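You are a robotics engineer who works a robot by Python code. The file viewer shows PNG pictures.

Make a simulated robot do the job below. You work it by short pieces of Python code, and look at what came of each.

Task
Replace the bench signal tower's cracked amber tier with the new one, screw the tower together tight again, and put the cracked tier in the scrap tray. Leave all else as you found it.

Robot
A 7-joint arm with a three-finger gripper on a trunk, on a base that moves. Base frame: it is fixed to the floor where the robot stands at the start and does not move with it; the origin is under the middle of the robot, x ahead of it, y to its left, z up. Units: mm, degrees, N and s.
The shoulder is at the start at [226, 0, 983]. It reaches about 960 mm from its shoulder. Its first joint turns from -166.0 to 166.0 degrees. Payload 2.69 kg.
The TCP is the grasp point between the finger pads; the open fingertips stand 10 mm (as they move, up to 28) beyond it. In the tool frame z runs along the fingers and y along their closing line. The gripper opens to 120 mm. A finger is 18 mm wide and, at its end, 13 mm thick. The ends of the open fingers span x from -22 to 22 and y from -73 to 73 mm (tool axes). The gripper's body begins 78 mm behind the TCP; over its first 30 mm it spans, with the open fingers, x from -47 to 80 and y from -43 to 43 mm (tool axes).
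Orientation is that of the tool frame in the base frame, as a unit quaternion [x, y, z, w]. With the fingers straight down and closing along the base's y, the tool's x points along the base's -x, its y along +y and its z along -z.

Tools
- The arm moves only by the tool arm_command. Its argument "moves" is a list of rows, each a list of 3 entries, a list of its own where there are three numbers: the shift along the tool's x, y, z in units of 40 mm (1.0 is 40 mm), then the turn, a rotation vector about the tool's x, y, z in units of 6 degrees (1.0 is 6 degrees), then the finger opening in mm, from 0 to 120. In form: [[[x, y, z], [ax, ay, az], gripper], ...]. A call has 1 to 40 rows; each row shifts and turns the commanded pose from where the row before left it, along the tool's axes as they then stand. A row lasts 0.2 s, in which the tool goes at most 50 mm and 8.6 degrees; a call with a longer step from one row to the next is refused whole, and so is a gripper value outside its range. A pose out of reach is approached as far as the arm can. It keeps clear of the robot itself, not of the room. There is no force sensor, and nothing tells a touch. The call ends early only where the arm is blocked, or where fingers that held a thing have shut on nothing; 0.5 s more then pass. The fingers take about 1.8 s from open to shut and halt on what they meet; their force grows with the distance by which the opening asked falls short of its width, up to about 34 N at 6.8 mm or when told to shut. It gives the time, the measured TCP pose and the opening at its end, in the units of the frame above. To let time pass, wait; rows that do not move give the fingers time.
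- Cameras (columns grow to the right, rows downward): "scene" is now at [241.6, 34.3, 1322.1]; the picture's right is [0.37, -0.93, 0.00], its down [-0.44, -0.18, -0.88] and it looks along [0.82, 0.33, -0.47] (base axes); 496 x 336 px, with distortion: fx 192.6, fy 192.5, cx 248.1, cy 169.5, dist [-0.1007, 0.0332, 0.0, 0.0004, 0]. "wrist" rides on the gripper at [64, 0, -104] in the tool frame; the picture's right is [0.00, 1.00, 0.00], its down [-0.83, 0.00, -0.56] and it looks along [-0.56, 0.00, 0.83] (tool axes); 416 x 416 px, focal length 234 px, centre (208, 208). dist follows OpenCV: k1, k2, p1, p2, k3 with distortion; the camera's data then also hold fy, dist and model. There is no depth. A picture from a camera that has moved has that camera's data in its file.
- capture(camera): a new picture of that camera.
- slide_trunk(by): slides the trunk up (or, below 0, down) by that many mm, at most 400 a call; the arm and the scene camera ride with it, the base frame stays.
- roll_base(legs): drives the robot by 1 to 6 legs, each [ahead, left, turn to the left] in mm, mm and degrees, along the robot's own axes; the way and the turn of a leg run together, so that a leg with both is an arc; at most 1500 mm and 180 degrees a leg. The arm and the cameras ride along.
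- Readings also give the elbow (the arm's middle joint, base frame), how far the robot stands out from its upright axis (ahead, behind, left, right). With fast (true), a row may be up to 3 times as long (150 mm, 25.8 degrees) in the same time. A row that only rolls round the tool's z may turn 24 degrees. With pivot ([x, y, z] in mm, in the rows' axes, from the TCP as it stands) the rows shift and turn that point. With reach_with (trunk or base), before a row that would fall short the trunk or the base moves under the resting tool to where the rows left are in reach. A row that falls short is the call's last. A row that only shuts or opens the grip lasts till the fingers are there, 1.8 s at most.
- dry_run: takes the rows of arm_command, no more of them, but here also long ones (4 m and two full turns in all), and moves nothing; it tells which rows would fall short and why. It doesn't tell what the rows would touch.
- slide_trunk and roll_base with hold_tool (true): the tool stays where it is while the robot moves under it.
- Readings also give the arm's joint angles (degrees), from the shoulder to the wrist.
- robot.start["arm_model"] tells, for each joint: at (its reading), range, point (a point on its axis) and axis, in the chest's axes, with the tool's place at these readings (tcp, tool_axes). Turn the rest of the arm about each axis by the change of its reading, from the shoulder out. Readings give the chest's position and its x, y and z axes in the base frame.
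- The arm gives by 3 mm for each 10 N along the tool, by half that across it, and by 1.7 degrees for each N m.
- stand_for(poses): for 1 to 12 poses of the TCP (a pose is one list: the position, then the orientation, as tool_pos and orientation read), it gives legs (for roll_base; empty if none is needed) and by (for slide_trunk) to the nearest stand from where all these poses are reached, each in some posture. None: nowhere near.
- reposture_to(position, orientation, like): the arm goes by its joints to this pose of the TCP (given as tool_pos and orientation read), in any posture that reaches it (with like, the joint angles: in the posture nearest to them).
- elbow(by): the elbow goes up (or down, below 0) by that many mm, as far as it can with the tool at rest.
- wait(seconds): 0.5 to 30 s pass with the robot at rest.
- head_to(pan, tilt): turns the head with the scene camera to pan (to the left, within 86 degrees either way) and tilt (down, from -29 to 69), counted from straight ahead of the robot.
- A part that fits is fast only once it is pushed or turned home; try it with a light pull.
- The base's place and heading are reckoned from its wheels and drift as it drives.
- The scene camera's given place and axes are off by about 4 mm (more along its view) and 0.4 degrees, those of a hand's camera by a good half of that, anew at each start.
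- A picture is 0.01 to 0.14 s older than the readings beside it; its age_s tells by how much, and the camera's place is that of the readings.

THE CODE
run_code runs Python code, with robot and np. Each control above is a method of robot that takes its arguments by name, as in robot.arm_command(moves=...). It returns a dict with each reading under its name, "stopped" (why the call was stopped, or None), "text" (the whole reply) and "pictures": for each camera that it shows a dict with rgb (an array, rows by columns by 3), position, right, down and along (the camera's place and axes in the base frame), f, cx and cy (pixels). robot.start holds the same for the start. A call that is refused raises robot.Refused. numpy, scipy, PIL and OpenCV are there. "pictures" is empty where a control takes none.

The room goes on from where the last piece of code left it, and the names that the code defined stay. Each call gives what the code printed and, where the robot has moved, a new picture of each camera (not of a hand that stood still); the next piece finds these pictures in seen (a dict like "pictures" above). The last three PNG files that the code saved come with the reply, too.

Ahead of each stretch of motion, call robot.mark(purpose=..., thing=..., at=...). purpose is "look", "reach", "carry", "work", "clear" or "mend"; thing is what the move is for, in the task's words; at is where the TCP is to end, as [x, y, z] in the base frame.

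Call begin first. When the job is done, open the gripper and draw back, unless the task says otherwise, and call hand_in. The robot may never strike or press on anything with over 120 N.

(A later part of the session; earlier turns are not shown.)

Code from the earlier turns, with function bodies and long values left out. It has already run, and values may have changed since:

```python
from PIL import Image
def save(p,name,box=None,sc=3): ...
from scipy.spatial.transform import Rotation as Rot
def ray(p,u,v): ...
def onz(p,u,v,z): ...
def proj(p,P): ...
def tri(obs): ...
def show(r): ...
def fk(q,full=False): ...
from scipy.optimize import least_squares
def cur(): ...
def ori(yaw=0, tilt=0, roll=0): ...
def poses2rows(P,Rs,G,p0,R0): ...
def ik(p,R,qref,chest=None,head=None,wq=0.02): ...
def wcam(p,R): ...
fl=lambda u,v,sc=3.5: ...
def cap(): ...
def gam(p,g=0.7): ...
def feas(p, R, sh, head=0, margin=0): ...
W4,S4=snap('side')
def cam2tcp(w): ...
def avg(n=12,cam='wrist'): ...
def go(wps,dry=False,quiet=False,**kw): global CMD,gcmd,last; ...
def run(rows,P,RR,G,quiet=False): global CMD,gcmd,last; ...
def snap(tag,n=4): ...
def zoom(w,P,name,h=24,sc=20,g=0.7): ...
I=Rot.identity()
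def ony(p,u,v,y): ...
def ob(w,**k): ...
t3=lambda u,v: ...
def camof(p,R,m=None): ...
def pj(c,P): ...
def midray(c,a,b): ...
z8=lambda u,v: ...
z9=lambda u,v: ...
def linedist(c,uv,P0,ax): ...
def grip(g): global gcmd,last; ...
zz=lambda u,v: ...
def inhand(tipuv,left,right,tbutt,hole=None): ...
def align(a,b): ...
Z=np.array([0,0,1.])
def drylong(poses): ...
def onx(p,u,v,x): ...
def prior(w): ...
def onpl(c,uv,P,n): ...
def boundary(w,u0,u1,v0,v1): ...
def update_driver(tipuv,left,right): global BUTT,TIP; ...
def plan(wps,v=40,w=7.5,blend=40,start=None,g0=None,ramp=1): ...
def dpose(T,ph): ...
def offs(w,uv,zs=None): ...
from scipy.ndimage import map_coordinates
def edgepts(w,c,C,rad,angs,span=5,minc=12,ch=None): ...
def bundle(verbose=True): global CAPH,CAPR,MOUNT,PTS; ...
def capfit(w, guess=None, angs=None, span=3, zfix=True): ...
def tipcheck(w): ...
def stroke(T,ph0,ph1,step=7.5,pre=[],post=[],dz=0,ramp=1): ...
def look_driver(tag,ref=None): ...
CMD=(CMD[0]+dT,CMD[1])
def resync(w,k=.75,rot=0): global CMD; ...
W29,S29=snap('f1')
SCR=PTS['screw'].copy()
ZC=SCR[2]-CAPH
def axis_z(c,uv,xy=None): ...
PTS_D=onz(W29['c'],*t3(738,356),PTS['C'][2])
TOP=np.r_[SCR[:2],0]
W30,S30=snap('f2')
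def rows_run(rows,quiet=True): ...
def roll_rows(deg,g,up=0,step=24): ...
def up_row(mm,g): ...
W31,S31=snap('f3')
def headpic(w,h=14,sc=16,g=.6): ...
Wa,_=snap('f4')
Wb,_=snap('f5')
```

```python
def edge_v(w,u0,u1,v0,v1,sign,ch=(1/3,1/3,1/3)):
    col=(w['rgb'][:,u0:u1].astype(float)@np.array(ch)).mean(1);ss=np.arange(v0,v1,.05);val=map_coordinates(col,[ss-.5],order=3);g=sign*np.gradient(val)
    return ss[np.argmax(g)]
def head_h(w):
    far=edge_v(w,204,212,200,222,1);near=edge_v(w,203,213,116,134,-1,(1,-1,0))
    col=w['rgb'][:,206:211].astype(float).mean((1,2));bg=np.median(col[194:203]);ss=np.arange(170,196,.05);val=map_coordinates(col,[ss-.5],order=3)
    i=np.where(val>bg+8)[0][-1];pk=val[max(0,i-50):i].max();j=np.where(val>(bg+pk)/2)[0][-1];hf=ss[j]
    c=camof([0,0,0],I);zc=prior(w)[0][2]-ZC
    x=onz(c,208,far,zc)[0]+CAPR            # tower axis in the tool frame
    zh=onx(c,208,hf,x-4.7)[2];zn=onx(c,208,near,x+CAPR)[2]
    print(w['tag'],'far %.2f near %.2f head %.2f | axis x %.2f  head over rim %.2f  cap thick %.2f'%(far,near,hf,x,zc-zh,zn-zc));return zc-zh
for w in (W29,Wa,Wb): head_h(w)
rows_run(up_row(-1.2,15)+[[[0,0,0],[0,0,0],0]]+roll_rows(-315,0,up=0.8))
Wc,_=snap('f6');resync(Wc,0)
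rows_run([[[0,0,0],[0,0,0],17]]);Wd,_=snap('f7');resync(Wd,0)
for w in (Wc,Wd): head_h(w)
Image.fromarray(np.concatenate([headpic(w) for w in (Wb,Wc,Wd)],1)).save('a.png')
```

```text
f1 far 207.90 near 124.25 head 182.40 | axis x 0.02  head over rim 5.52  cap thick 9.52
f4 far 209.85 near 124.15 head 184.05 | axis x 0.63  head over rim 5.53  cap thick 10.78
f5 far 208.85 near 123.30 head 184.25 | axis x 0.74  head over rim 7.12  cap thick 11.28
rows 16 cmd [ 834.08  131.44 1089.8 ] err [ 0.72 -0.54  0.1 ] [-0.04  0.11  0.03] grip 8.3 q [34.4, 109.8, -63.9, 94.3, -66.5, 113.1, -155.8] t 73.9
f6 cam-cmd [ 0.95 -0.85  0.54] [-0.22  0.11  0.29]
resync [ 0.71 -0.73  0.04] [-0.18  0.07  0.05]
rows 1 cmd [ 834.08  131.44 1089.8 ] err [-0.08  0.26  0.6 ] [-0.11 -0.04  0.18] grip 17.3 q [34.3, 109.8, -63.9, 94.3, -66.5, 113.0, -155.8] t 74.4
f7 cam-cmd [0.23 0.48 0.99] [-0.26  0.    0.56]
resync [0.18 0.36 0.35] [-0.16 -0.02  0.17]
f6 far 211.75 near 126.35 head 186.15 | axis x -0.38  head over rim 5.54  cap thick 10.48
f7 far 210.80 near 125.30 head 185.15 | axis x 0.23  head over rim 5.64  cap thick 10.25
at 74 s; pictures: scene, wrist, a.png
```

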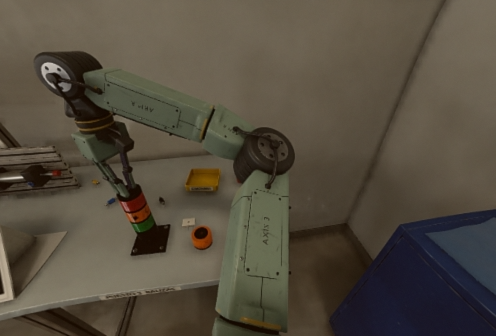

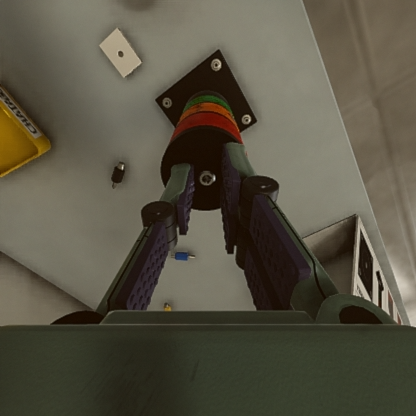

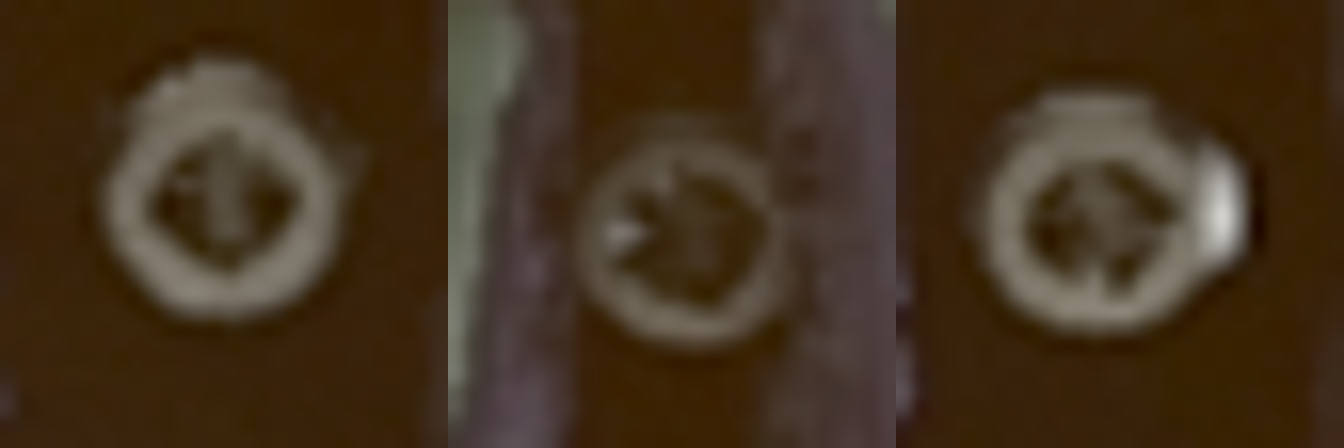

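```python
def shift(a,b,box):
    A=a['rgb'].mean(2).astype(np.float32);B=b['rgb'].mean(2).astype(np.float32)
    ys,xs=np.mgrid[box[1]:box[3],box[0]:box[2]];t=A[ys,xs];t=(t-t.mean())/t.std()
    def f(d):
        s_=map_coordinates(B,[ys+d[1],xs+d[0]],order=3);return ((s_-s_.mean())/s_.std()-t).ravel()
    return least_squares(f,[.01,.01],diff_step=None,x_scale=1,jac=lambda d:np.stack([(f(d+[.05,0])-f(d-[.05,0]))/.1,(f(d+[0,.05])-f(d-[0,.05]))/.1],1)).x
for nm,bx in dict(boltB=(205,55,228,78),boltD=(158,95,177,114),boltA=(238,110,257,129),sq=(95,25,148,85),card=(330,205,375,260),blue=(172,248,200,266),green=(195,92,222,108),amberred=(195,108,222,120),capnear=(195,120,212,132),capfar=(200,203,216,216),capleft=(158,155,170,175),head=(199,170,217,188)).items():
    print(nm,shift(Wa,Wd,bx))
save(np.concatenate([gam(w,.55)[85:220,155:262] for w in (Wa,Wd)],1),'b.png',sc=7)
```

```text
boltB [0.53 0.51]
boltD [0.49 0.43]
boltA [0.52 0.57]
sq [0.72 0.48]
card [0.78 1.08]
blue [0.37 0.61]
green [-0.04  0.44]
amberred [-0.38  0.48]
capnear [-1.56  1.13]
capfar [-1.69  0.96]
capleft [-1.67  0.8 ]
head [-1.06  1.16]
at 74 s; pictures: b.png
```

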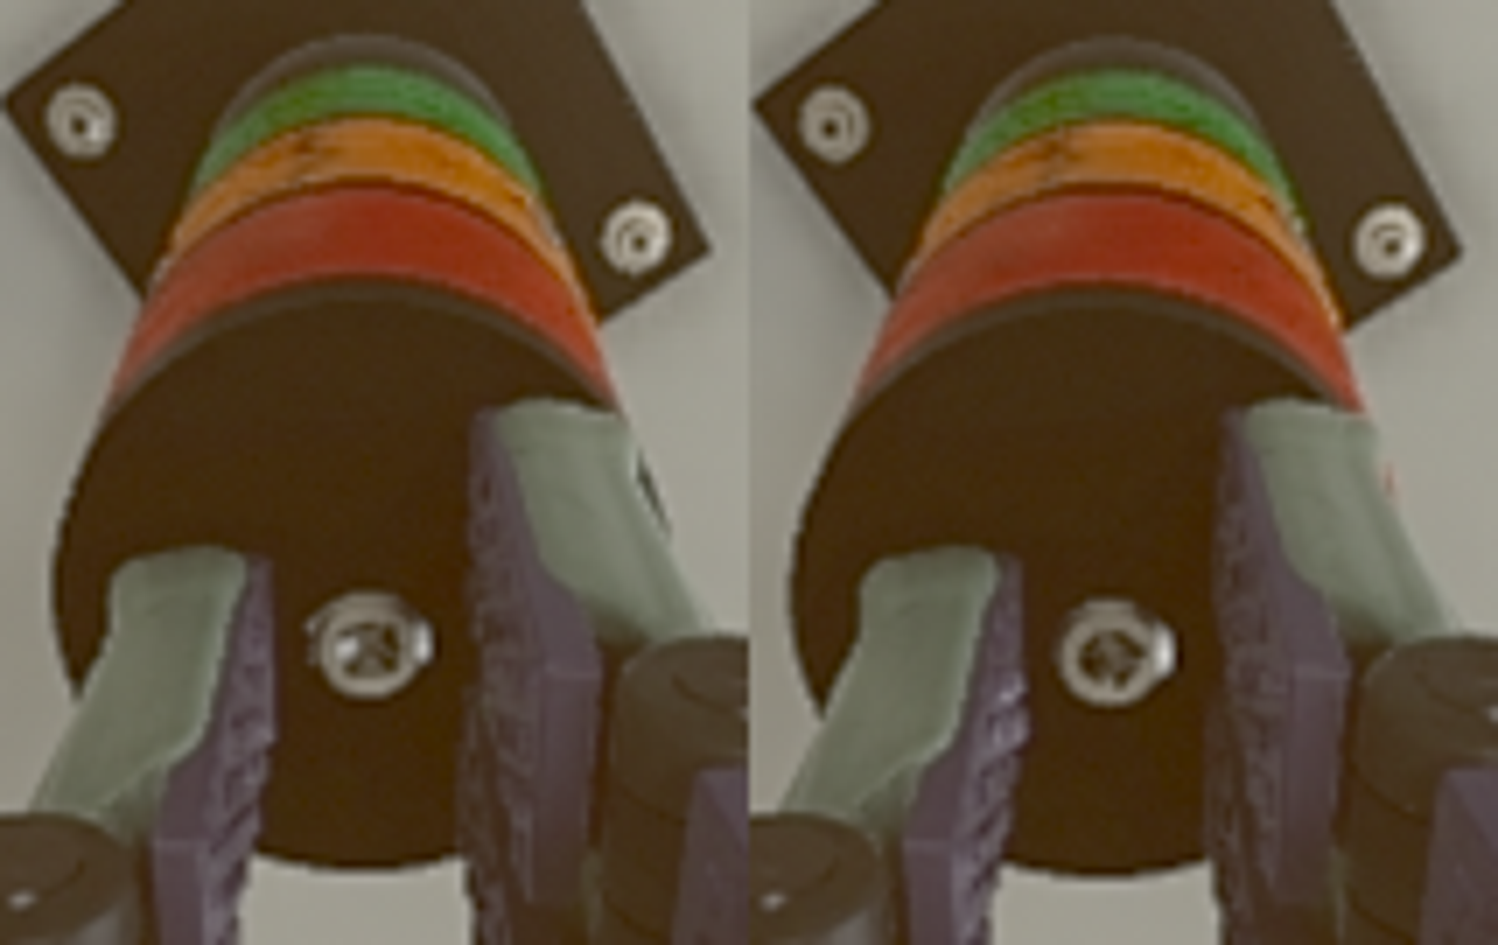

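```python
rows_run(roll_rows(315,17,up=0.3));We,_=snap('f8')
rows_run([[[0,0,0],[0,0,0],0]]+roll_rows(-112.5,0,up=0.4));Wf,_=snap('f9')
rows_run(roll_rows(-202.5,0,up=2.2));Wg,_=snap('f10');resync(Wg,0)
for w in (We,Wf,Wg): head_h(w)
Image.fromarray(np.concatenate([headpic(w,g=.5) for w in (We,Wf,Wg)],1)).save('a.png')
BX=dict(boltB=(205,55,228,78),boltD=(158,95,177,114),boltA=(238,110,257,129),sq=(95,25,148,85),card=(330,205,375,260),green=(195,92,222,108),amberred=(195,108,222,120),capnear=(195,120,212,132),capfar=(202,203,212,216),head=(203,170,213,188))
print({nm:shift(Wc,Wg,bx).round(2).tolist() for nm,bx in BX.items()})
```

```text
rows 14 cmd [ 834.08  131.44 1090.1 ] err [ 0.02 -0.04  0.6 ] [-0.16 -0.   -0.32] grip 17.3 q [39.4, 121.2, -73.1, 94.3, -56.8, 102.1, 153.4] t 77.7
f8 cam-cmd [1.14 1.31 0.65] [-0.14  0.05  0.08]
rows 6 cmd [ 834.08  131.44 1090.5 ] err [0.12 0.16 1.5 ] [0.11 0.02 0.1 ] grip 7.1 q [34.8, 110.8, -64.4, 94.2, -65.5, 112.1, 46.4] t 79.7
f9 cam-cmd [-0.49  0.04 -0.12] [-0.01 -0.03  0.39]
rows 9 cmd [ 834.08  131.44 1092.7 ] err [ 1.32 -0.54 -0.2 ] [ 0.04 -0.11  0.03] grip 7.1 q [35.0, 110.9, -64.5, 94.1, -65.6, 112.1, -156.4] t 82.1
f10 cam-cmd [ 1.12 -0.1  -0.93] [-0.09 -0.05  0.19]
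resync [ 1.09 -0.6  -0.72] [-0.01 -0.1   0.03]
f8 far 208.90 near 123.20 head 185.30 | axis x 1.73  head over rim 8.84  cap thick 9.07
f9 far 209.50 near 124.40 head 185.35 | axis x 0.57  head over rim 7.70  cap thick 9.87
f10 far 208.95 near 124.20 head 184.95 | axis x 0.60  head over rim 7.88  cap thick 9.59
{'boltB': [0.32, -1.32], 'boltD': [0.46, -1.26], 'boltA': [0.31, -1.37], 'sq': [0.45, -1.28], 'card': [-0.09, -1.53], 'green': [0.44, -1.31], 'amberred': [0.76, -1.42], 'capnear': [0.49, -2.23], 'capfar': [0.23, -2.6], 'head': [1.7, -0.77]}
at 82 s; pictures: scene, wrist, a.png
```

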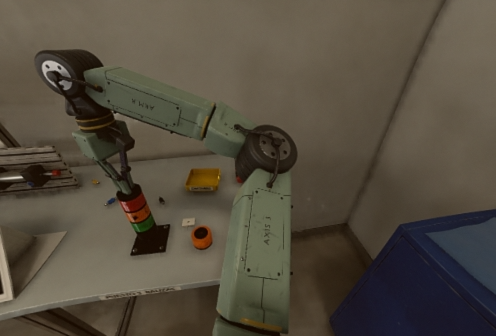

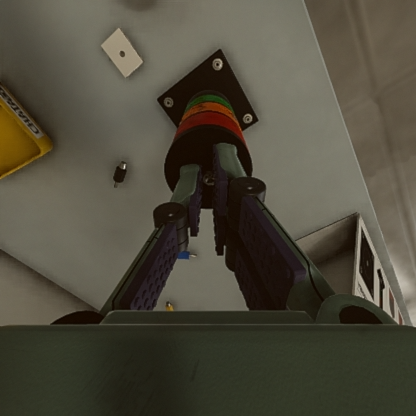

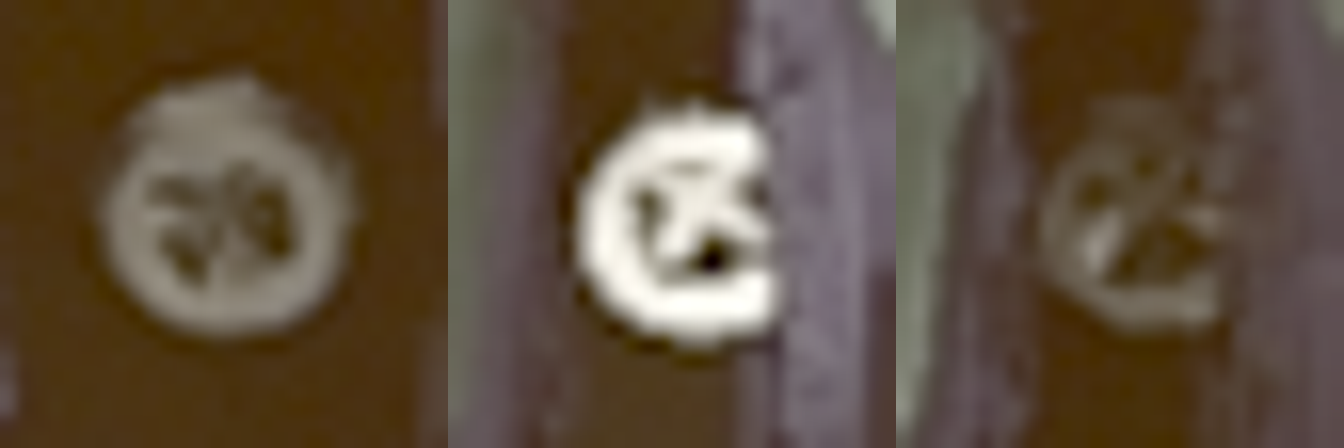

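```python
NS=[0];ENDS=[Wg]
def out_stroke(down=1.7,up=2.6):
    NS[0]+=1;k=NS[0]
    rows_run([[[0,0,0],[0,0,0],16]]+roll_rows(315,16,up=-down));a,_=snap('o%da'%k)
    rows_run([[[0,0,0],[0,0,0],0]]+roll_rows(-225,0,up=.7)+roll_rows(-90,0,up=up-.7));b,_=snap('o%db'%k)
    print('z',prior(a)[0][2],prior(b)[0][2],'err',prior(a)[0]-a['cmd'][0],prior(b)[0]-b['cmd'][0])
    head_h(a);head_h(b)
    print({nm:shift(ENDS[-1],b,bx).round(2).tolist() for nm,bx in BX.items()});ENDS.append(b)
    Image.fromarray(np.concatenate([headpic(w,g=.5) for w in (a,b)],1)).save('a.png')
out_stroke()
```

```text
rows 15 cmd [ 834.08  131.44 1091.  ] err [0.82 0.06 0.9 ] [ 0.08 -0.08 -0.16] grip 16.1 q [38.8, 119.5, -71.5, 94.0, -58.3, 103.8, 154.3] t 85.8
o1a cam-cmd [ 2.02 -0.02  0.61] [ 0.01 -0.19 -0.05]
rows 15 cmd [ 834.08  131.44 1093.6 ] err [-0.38 -1.14 -0.2 ] [-0.19  0.17  0.03] grip 8.3 q [33.9, 109.2, -63.0, 93.7, -66.9, 114.2, -155.6] t 89.6
o1b cam-cmd [ 1.16  0.5  -0.18] [-0.35  0.27  0.42]
z 1091.8646162317798 1093.1762931206638 err [ 1.34 -0.15  0.86] [ 0.56 -0.65 -0.42]
o1a far 208.25 near 123.25 head 185.40 | axis x 1.29  head over rim 9.64  cap thick 9.24
o1b far 208.90 near 124.70 head 185.65 | axis x -0.17  head over rim 8.60  cap thick 10.21
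{'boltB': [-0.65, 1.57], 'boltD': [-0.4, 1.14], 'boltA': [-0.87, 1.18], 'sq': [-0.05, 1.45], 'card': [-1.16, 0.88], 'green': [-0.68, 1.0], 'amberred': [-0.7, 0.75], 'capnear': [-0.37, 0.41], 'capfar': [-1.12, -0.11], 'head': [-2.29, -0.35]}
at 90 s; pictures: scene, wrist, a.png
```

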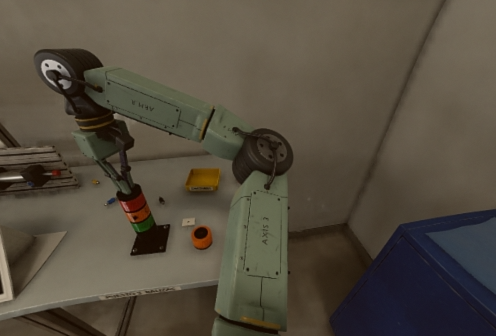

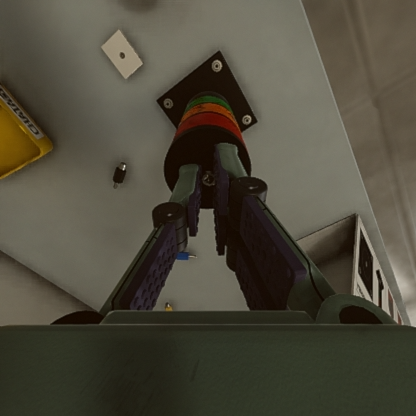

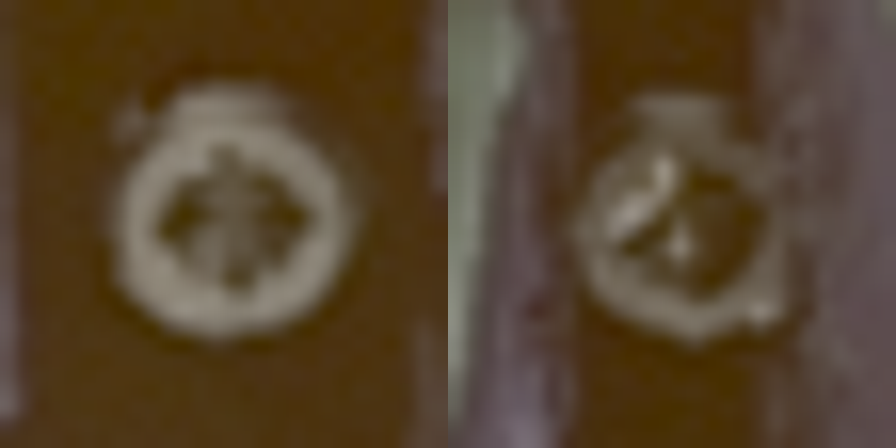

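```python
out_stroke(down=2.3,up=3.1)
```

```text
rows 15 cmd [ 834.08  131.44 1091.3 ] err [-0.48 -0.34  0.2 ] [ 0.24 -0.08 -0.16] grip 16.4 q [39.4, 120.8, -72.5, 94.1, -57.0, 102.7, 153.5] t 93.3
o2a cam-cmd [-0.36  0.1   0.19] [0.08 0.04 0.  ]
rows 15 cmd [ 834.08  131.44 1094.4 ] err [ 1.62 -1.04 -1.1 ] [ 0.02  0.26 -0.08] grip 7.0 q [34.6, 110.6, -64.1, 93.6, -65.8, 112.8, -156.3] t 97.4
o2b cam-cmd [ 2.35  0.05 -2.05] [-0.07  0.25  0.2 ]
z 1091.6396745561176 1093.0778172296175 err [-0.23 -0.4   0.34] [ 1.77 -0.72 -1.32]
o2a far 208.95 near 123.95 head 187.10 | axis x 0.83  head over rim 10.80  cap thick 9.61
o2b far 207.95 near 123.70 head 185.25 | axis x 0.73  head over rim 9.63  cap thick 9.16
{'boltB': [0.05, -0.64], 'boltD': [0.09, -0.61], 'boltA': [0.13, -0.65], 'sq': [0.04, -0.58], 'card': [-0.01, -0.7], 'green': [0.39, -0.66], 'amberred': [0.44, -0.78], 'capnear': [0.96, -0.95], 'capfar': [0.1, -0.89], 'head': [-0.55, -0.52]}
at 97 s; pictures: scene, wrist, a.png
```

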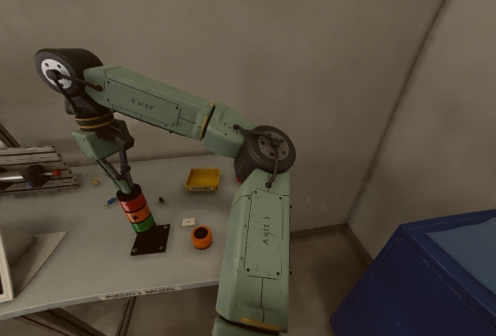

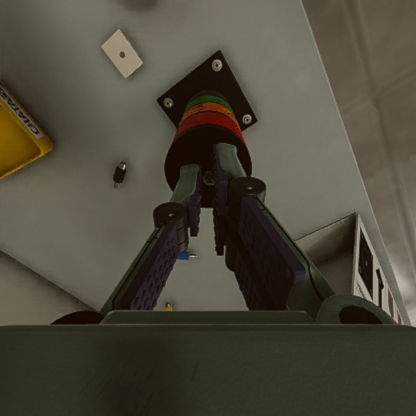

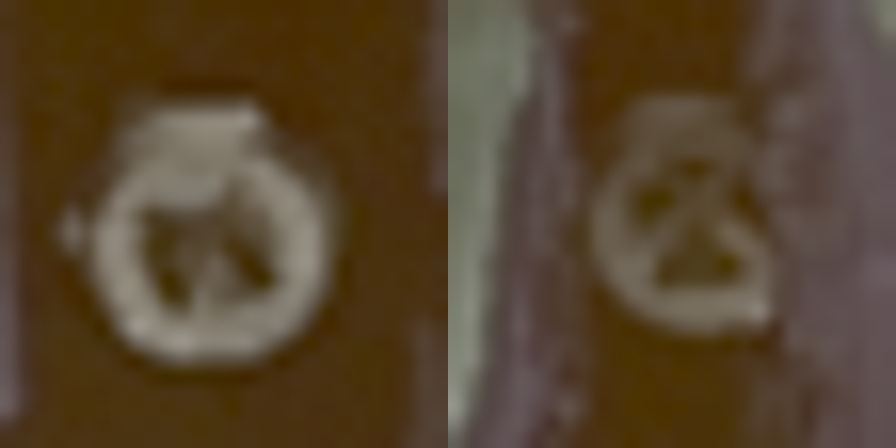

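```python
out_stroke(down=2.3,up=3.1)
```

```text
rows 15 cmd [ 834.08  131.44 1092.1 ] err [ 0.52 -0.04  0.1 ] [-0.08 -0.24 -0.32] grip 16.6 q [38.7, 119.0, -71.0, 94.2, -58.8, 104.3, 154.7] t 101.1
o3a cam-cmd [ 0.83  0.24 -0.77] [-0.07 -0.16 -0.01]
rows 15 cmd [ 834.08  131.44 1095.2 ] err [0.12 0.76 0.8 ] [ 0.26 -0.02  0.03] grip 7.2 q [33.9, 109.5, -62.6, 93.6, -66.7, 114.2, -155.5] t 105.2
o3b cam-cmd [0.48 2.05 0.87] [-0.01  0.02  0.44]
z 1091.865437811062 1096.278394939377 err [ 0.63 -0.25 -0.23] [0.14 0.83 1.08]
o3a far 209.25 near 124.10 head 188.10 | axis x 0.41  head over rim 11.57  cap thick 10.67
o3b far 206.40 near 123.20 head 187.20 | axis x -0.04  head over rim 14.00  cap thick 10.25
{'boltB': [-1.38, -0.77], 'boltD': [-1.02, -1.11], 'boltA': [-1.63, -0.96], 'sq': [-0.81, -0.97], 'card': [-2.39, -1.41], 'green': [-1.82, -0.81], 'amberred': [-2.39, -0.74], 'capnear': [-1.5, -0.27], 'capfar': [0.08, -1.66], 'head': [-0.3, 1.92]}
at 105 s; pictures: scene, wrist, a.png
```

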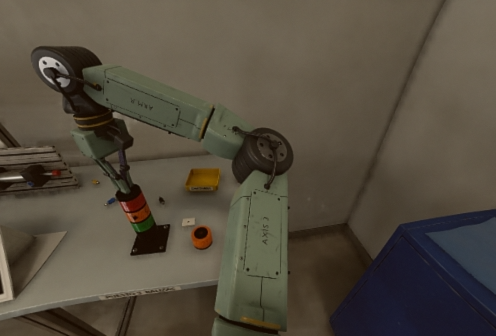

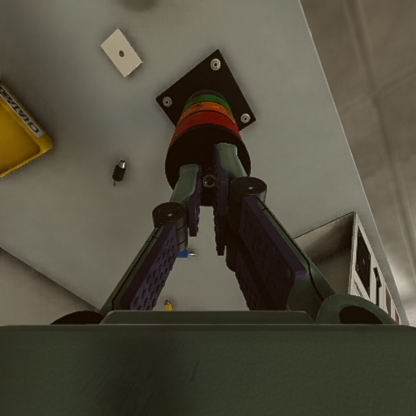

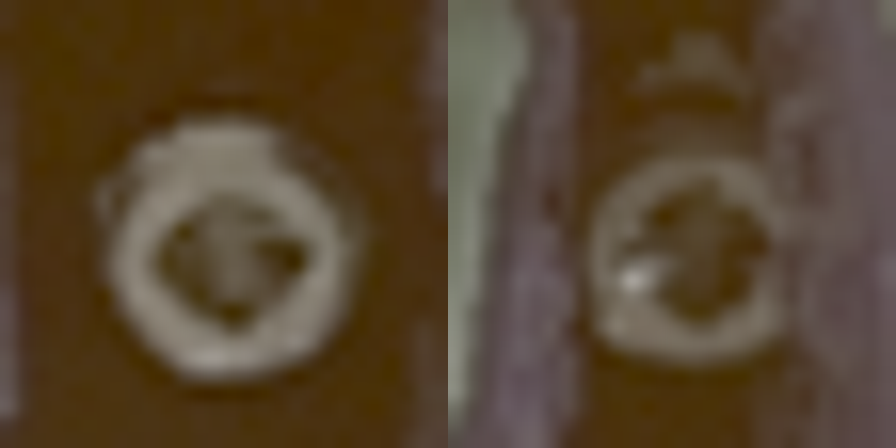

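```python
c=W4['c'];d=c['position'][:2]-SCR[:2];d/=np.linalg.norm(d)
zs=np.arange(870,1066,.25);uv=pj(c,np.c_[np.tile(SCR[:2]+d*28.5,(len(zs),1)),zs])
val=np.stack([map_coordinates(W4['rgb'][...,k].astype(float),[uv[:,1]-.5,uv[:,0]-.5],order=1) for k in range(3)],1)
print([(z,v.round().astype(int).tolist()) for z,v in zip(zs[::8],val[::8]) if z>915])
# silhouette radius by height
im=W4['rgb'].astype(float)
for z in (950,985,1015,1030,1044,1052,1056):
    out=[]
    for sg in (-1,1):
        n=np.array([-d[1],d[0]])*sg;rr=np.arange(24,34,.1);uv=pj(c,np.c_[SCR[:2]+rr[:,None]*n,np.full(len(rr),z)])
        v=map_coordinates(im[...,2],[uv[:,1]-.5,uv[:,0]-.5],order=3);out.append(rr[np.argmax(np.gradient(v))])
    print(z,np.round(out,1))
save(gam(W4,.55),'a.png',(150,90,250,270),7);save(gam(W4,.55),'b.png',(40,85,115,155),12)
```

```text
[(np.float64(916.0), [23, 11, 2]), (np.float64(918.0), [22, 10, 1]), (np.float64(920.0), [23, 10, 2]), (np.float64(922.0), [24, 12, 3]), (np.float64(924.0), [24, 12, 3]), (np.float64(926.0), [23, 10, 2]), (np.float64(928.0), [23, 10, 2]), (np.float64(930.0), [24, 11, 3]), (np.float64(932.0), [22, 11, 1]), (np.float64(934.0), [19, 15, 0]), (np.float64(936.0), [28, 39, 10]), (np.float64(938.0), [35, 59, 19]), (np.float64(940.0), [26, 52, 10]), (np.float64(942.0), [23, 49, 7]), (np.float64(944.0), [24, 49, 8]), (np.float64(946.0), [24, 51, 7]), (np.float64(948.0), [23, 54, 8]), (np.float64(950.0), [25, 58, 11]), (np.float64(952.0), [25, 60, 11]), (np.float64(954.0), [19, 55, 5]), (np.float64(956.0), [25, 59, 10]), (np.float64(958.0), [27, 62, 13]), (np.float64(960.0), [29, 64, 16]), (np.float64(962.0), [27, 64, 16]), (np.float64(964.0), [28, 63, 15]), (np.float64(966.0), [28, 60, 14]), (np.float64(968.0), [30, 53, 14]), (np.float64(970.0), [20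, 22, 3]), (np.float64(972.0), [22, 11, 0]), (np.float64(974.0), [29, 8, 0]), (np.float64(976.0), [85, 37, 8]), (np.float64(978.0), [109, 44, 1]), (np.float64(980.0), [114, 46, 4]), (np.float64(982.0), [122, 53, 6]), (np.float64(984.0), [124, 53, 4]), (np.float64(986.0), [126, 54, 3]), (np.float64(988.0), [120, 51, 2]), (np.float64(990.0), [117, 49, 3]), (np.float64(992.0), [110, 44, 1]), (np.float64(994.0), [111, 46, 1]), (np.float64(996.0), [111, 44, 1]), (np.float64(998.0), [118, 50, 5]), (np.float64(1000.0), [118, 50, 5]), (np.float64(1002.0), [102, 38, 1]), (np.float64(1004.0), [100, 37, 1]), (np.float64(1006.0), [111, 46, 4]), (np.float64(1008.0), [110, 52, 14]), (np.float64(1010.0), [41, 12, 0]), (np.float64(1012.0), [24, 11, 1]), (np.float64(1014.0), [26, 8, 0]), (np.float64(1016.0), [82, 32, 21]), (np.float64(1018.0), [81, 13, 1]), (np.float64(1020.0), [94, 22, 10]), (np.float64(1022.0), [89, 21, 8]), (np.float64(1024.0), [89, 20, 8]), (np.float64(1026.0), [84, 15, 2]), (np.float64(1028.0), [85, 15, 3]), (np.float64(1030.0), [92, 21, 9]), (np.float64(1032.0), [91, 22, 10]), (np.float64(1034.0), [84, 14, 3]), (np.float64(1036.0), [85, 13, 1]), (np.float64(1038.0), [89, 21, 8]), (np.float64(1040.0), [91, 24, 11]), (np.float64(1042.0), [89, 23, 10]), (np.float64(1044.0), [85, 19, 5]), (np.float64(1046.0), [89, 21, 7]), (np.float64(1048.0), [83, 24, 12]), (np.float64(1050.0), [31, 8, 0]), (np.float64(1052.0), [23, 11, 1]), (np.float64(1054.0), [23, 12, 2]), (np.float64(1056.0), [24, 13, 3]), (np.float64(1058.0), [23, 12, 2]), (np.float64(1060.0), [25, 15, 3]), (np.float64(1062.0), [25, 13, 2]), (np.float64(1064.0), [25, 14, 4])]
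950 [28.6 29. ]
985 [27.9 29.3]
1015 [28.8 31.5]
1030 [28.9 29. ]
1044 [28.8 28.7]
1052 [28.9 29. ]
1056 [29.3 28.9]
at 105 s; pictures: a.png, b.png
```

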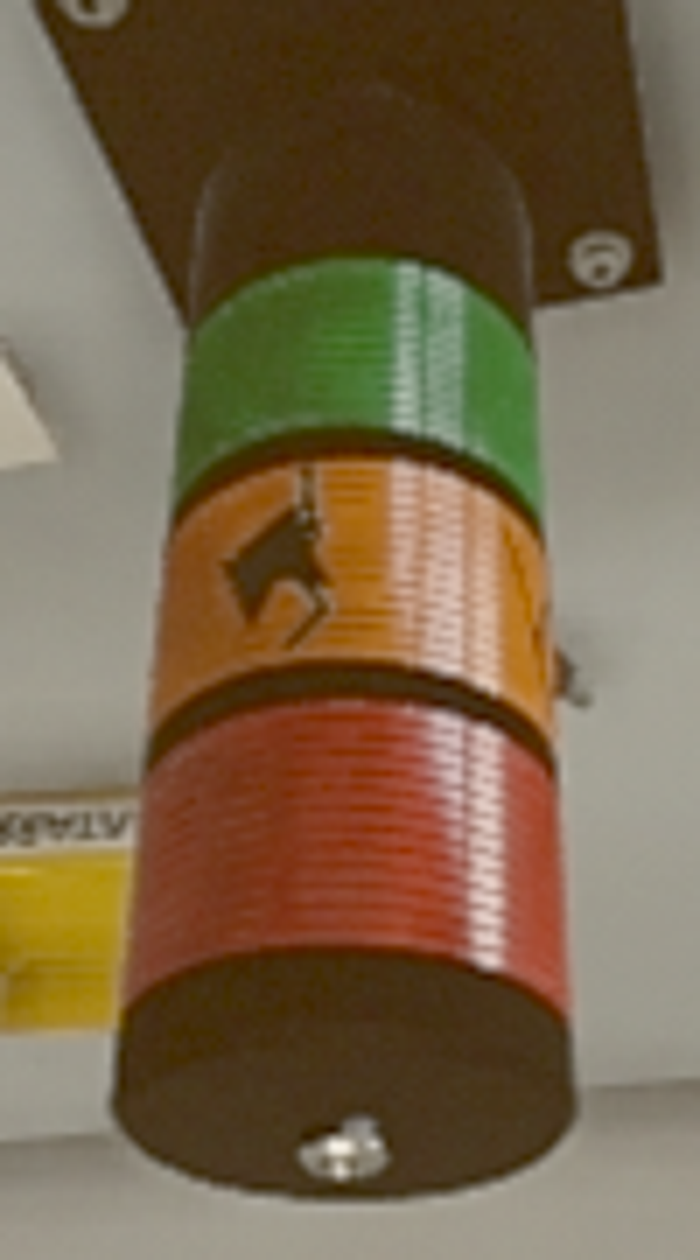

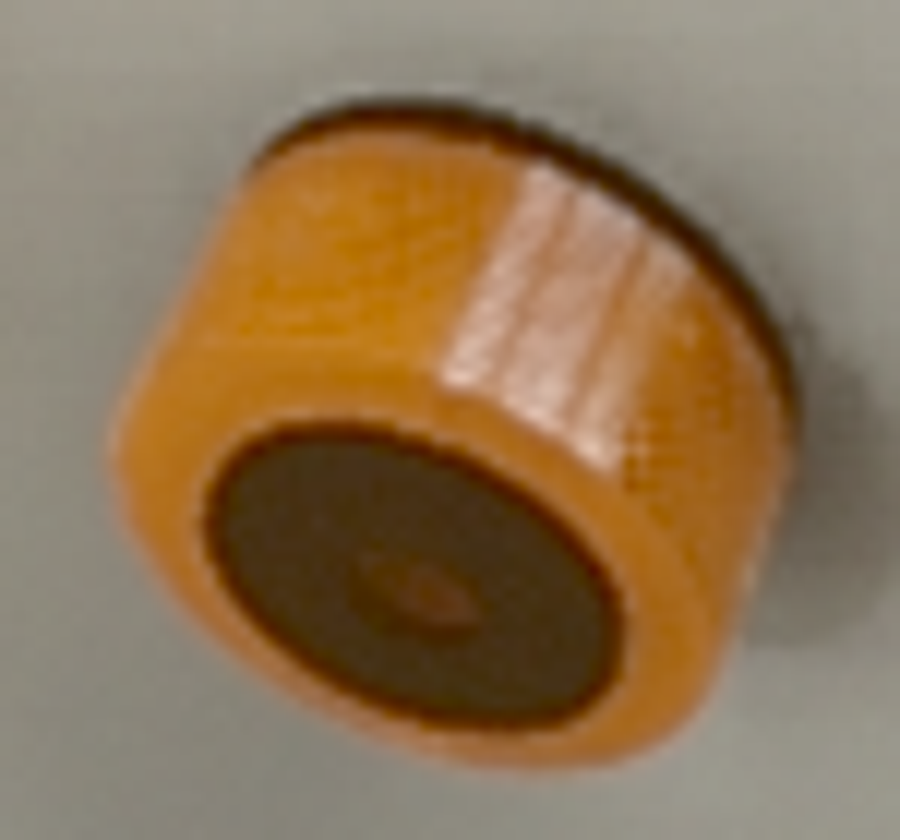

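```python
robot.mark(purpose="reach",thing="red tier with the cap",at=[834,131,1047])
rows_run(up_row(-2.8,0)+[[[0,0,0],[0,0,0],30]])
Wh,_=snap('rest');head_h(Wh)
CMD=(CMD[0]+[0.6,0.1,0.4],CMD[1])
RT=ori(-10,0)
go([(TOP+Z*1094,ori(0,0),76),(TOP+Z*1047,RT,76,18)],w=8,blend=2)
W32,S32=snap('st1');resync(W32,0)
Image.fromarray(headpic(Wh,h=20,g=.5)).save('b.png');save(gam(W32,.6),'a.png',(88,40,328,300),4.5)
```

```text
rows 2 cmd [ 834.08  131.44 1092.4 ] err [ 0.12 -0.54  1.4 ] [ 0.04 -0.11  0.03] grip 29.7 q [34.0, 109.3, -62.8, 94.0, -66.9, 114.0, -155.4] t 106.2
rest cam-cmd [0.74 0.31 1.77] [ 0.06 -0.02  0.36]
rest far 208.65 near 124.40 head 186.30 | axis x -0.45  head over rim 9.69  cap thick 11.30
rows 10 cmd [ 834.43  131.09 1047.  ] err [-2.93  0.51 -0.2 ] [-0.13 -0.22  0.13] grip 76.6 q [38.5, 112.5, -71.0, 99.8, -64.1, 103.4, -102.0] t 108.7
  elbow [675.6, -178.4, 1181.8] chest [295.9, 0.1, 1035.7]
st1 cam-cmd [-0.54  0.48  0.05] [-0.12 -0.21  0.46]
resync [-1.75  0.53 -0.05] [-0.12 -0.2   0.13]
at 109 s; pictures: scene, wrist, b.png, a.png
```

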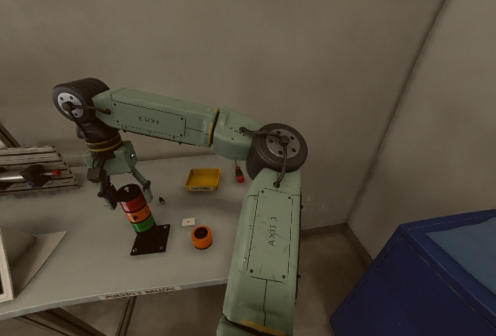

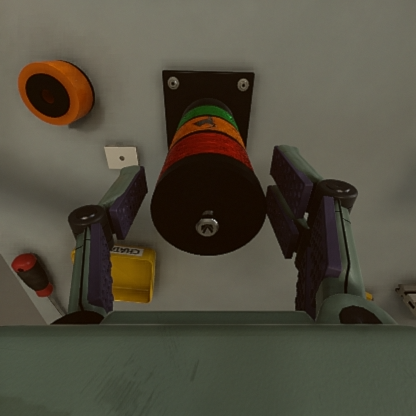

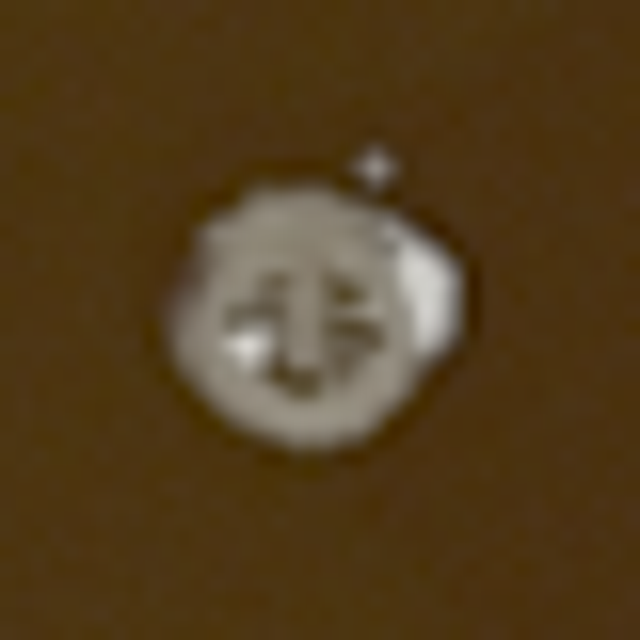

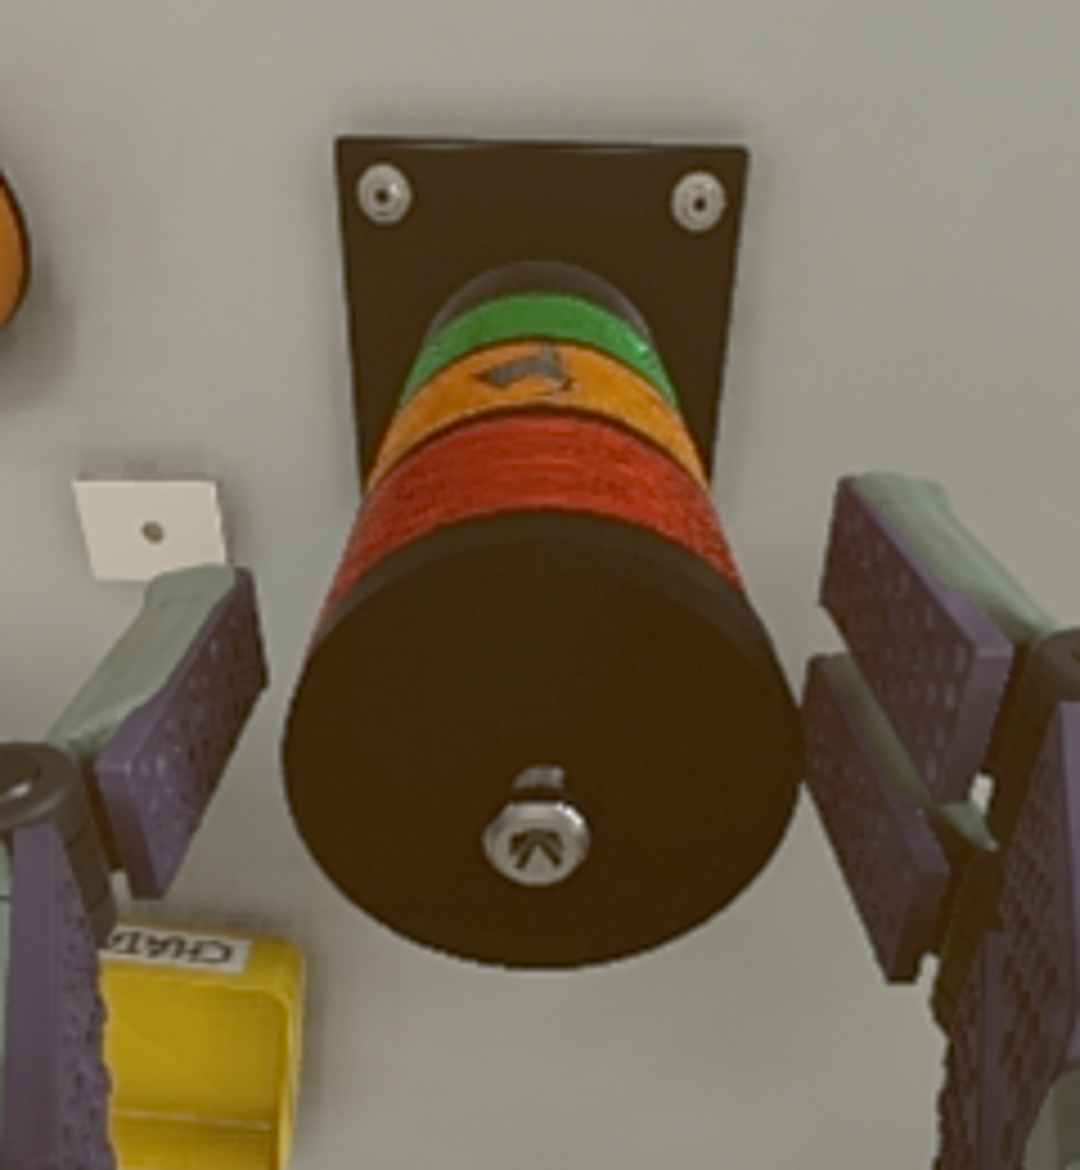

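```python
grip(0)
W33,S33=snap('st2');resync(W33,0)
robot.mark(purpose="carry",thing="red tier with the cap",at=[800,265,896])
go([(TOP+Z*1061,RT,0)],v=5)
W34,S34=snap('st3');resync(W34,0)
save(np.concatenate([gam(w,.6)[50:275,128:288] for w in (W33,W34)],1),'a.png',sc=4.5)
save(np.concatenate([gam(w['scene'],.6)[160:260,95:185] for w in (W33,W34)],1),'b.png',sc=8)
```

```text
grip 57.2 None err [-2.73  0.51 -0.2 ] [-0.13 -0.22  0.13] 109.8
st2 cam-cmd [-0.42  0.51  0.11] [-0.16 -0.16  0.45]
resync [-1.54  0.38  0.05] [-0.14 -0.18  0.14]
rows 4 cmd [ 834.43  131.09 1061.  ] err [-1.83 -0.69  1.2 ] [-0.13 -0.22  0.24] grip 57.2 q [38.2, 113.5, -70.0, 98.1, -63.2, 104.8, -102.7] t 111.1
  elbow [672.1, -175.5, 1191.1] chest [296.1, 0.2, 1035.7]
st3 cam-cmd [-1.41  0.18  0.14] [-0.12 -0.02  0.36]
resync [-1.58 -0.27  0.75] [-0.13 -0.18  0.25]
at 111 s; pictures: scene, wrist, a.png, b.png
```

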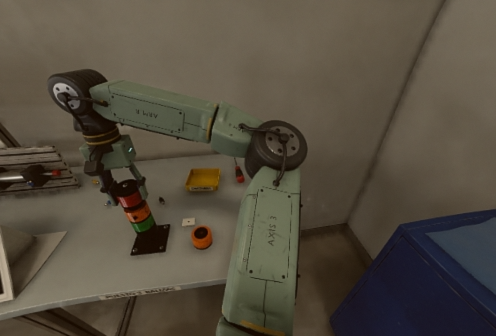

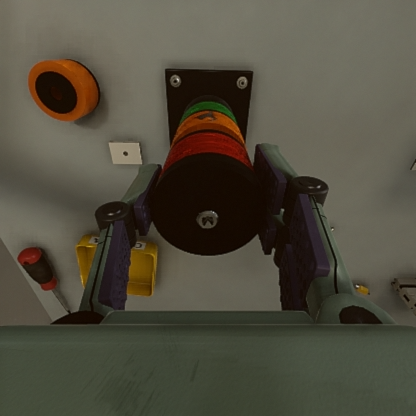

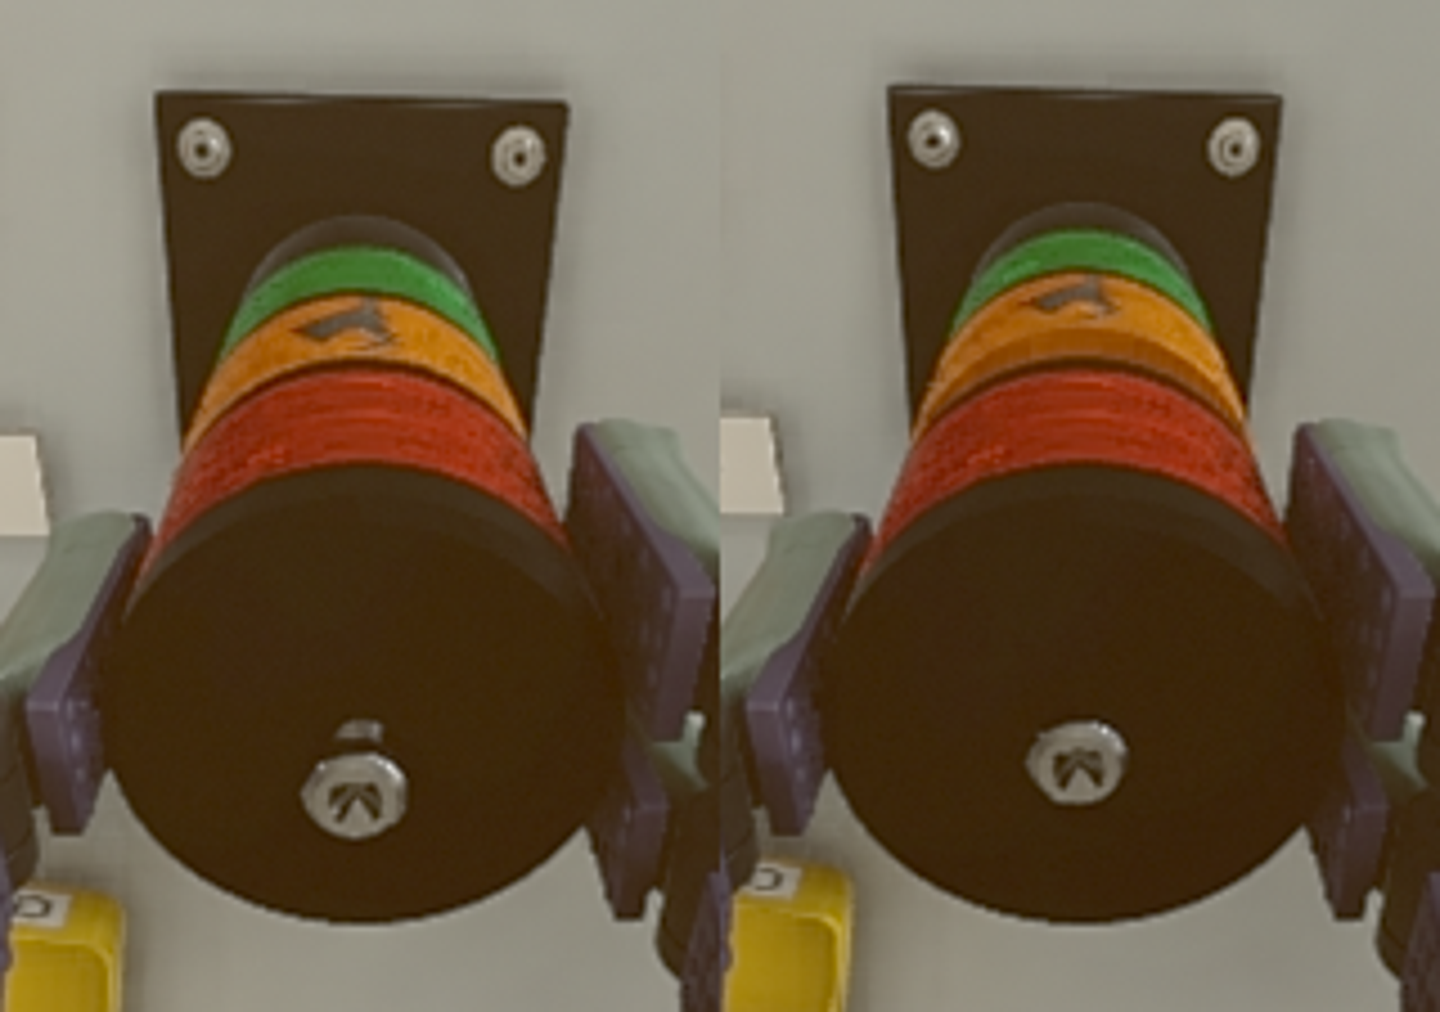

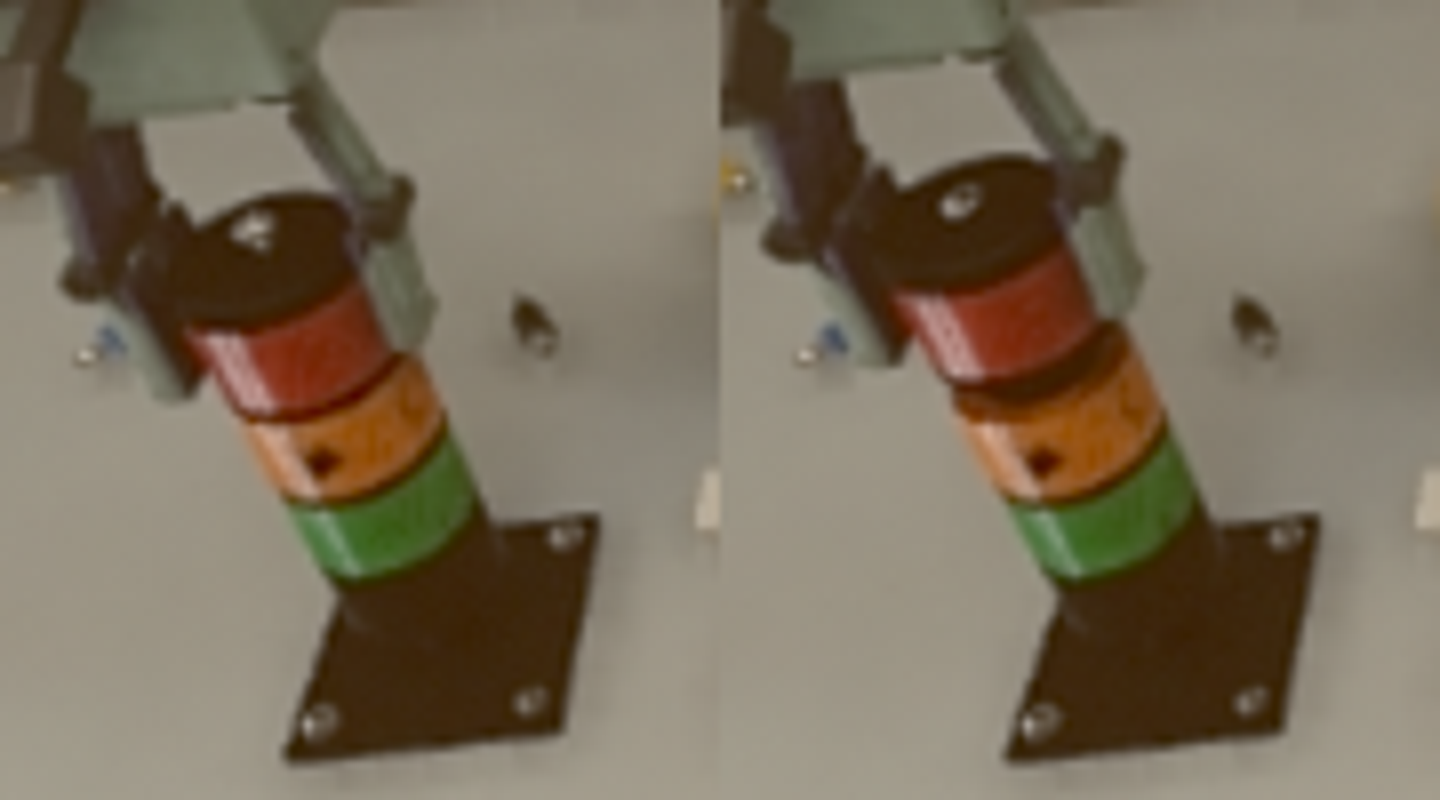

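```python
go([(TOP+Z*1108,RT,0)],v=16)
W35,S35=snap('st4');resync(W35,0)
save(gam(W35,.6)[50:275,128:288],'a.png',sc=4);save(gam(S35,.6)[150:260,85:185],'b.png',sc=8)
print(shift(W34,W35,(185,138,230,165)))
```

```text
rows 4 cmd [ 834.43  131.09 1108.  ] err [ 1.87 -0.09  1.8 ] [-0.12 -0.1   0.13] grip 57.2 q [36.7, 117.4, -68.0, 91.7, -60.5, 108.6, -104.8] t 112.1
  elbow [667.5, -159.2, 1213.9] chest [295.5, 1.5, 1036.1]
st4 cam-cmd [1.75 0.41 1.36] [-0.08 -0.04  0.4 ]
resync [1.57 0.09 1.39] [-0.11 -0.14  0.11]
[0.   0.04]
at 112 s; pictures: scene, wrist, a.png, b.png
```

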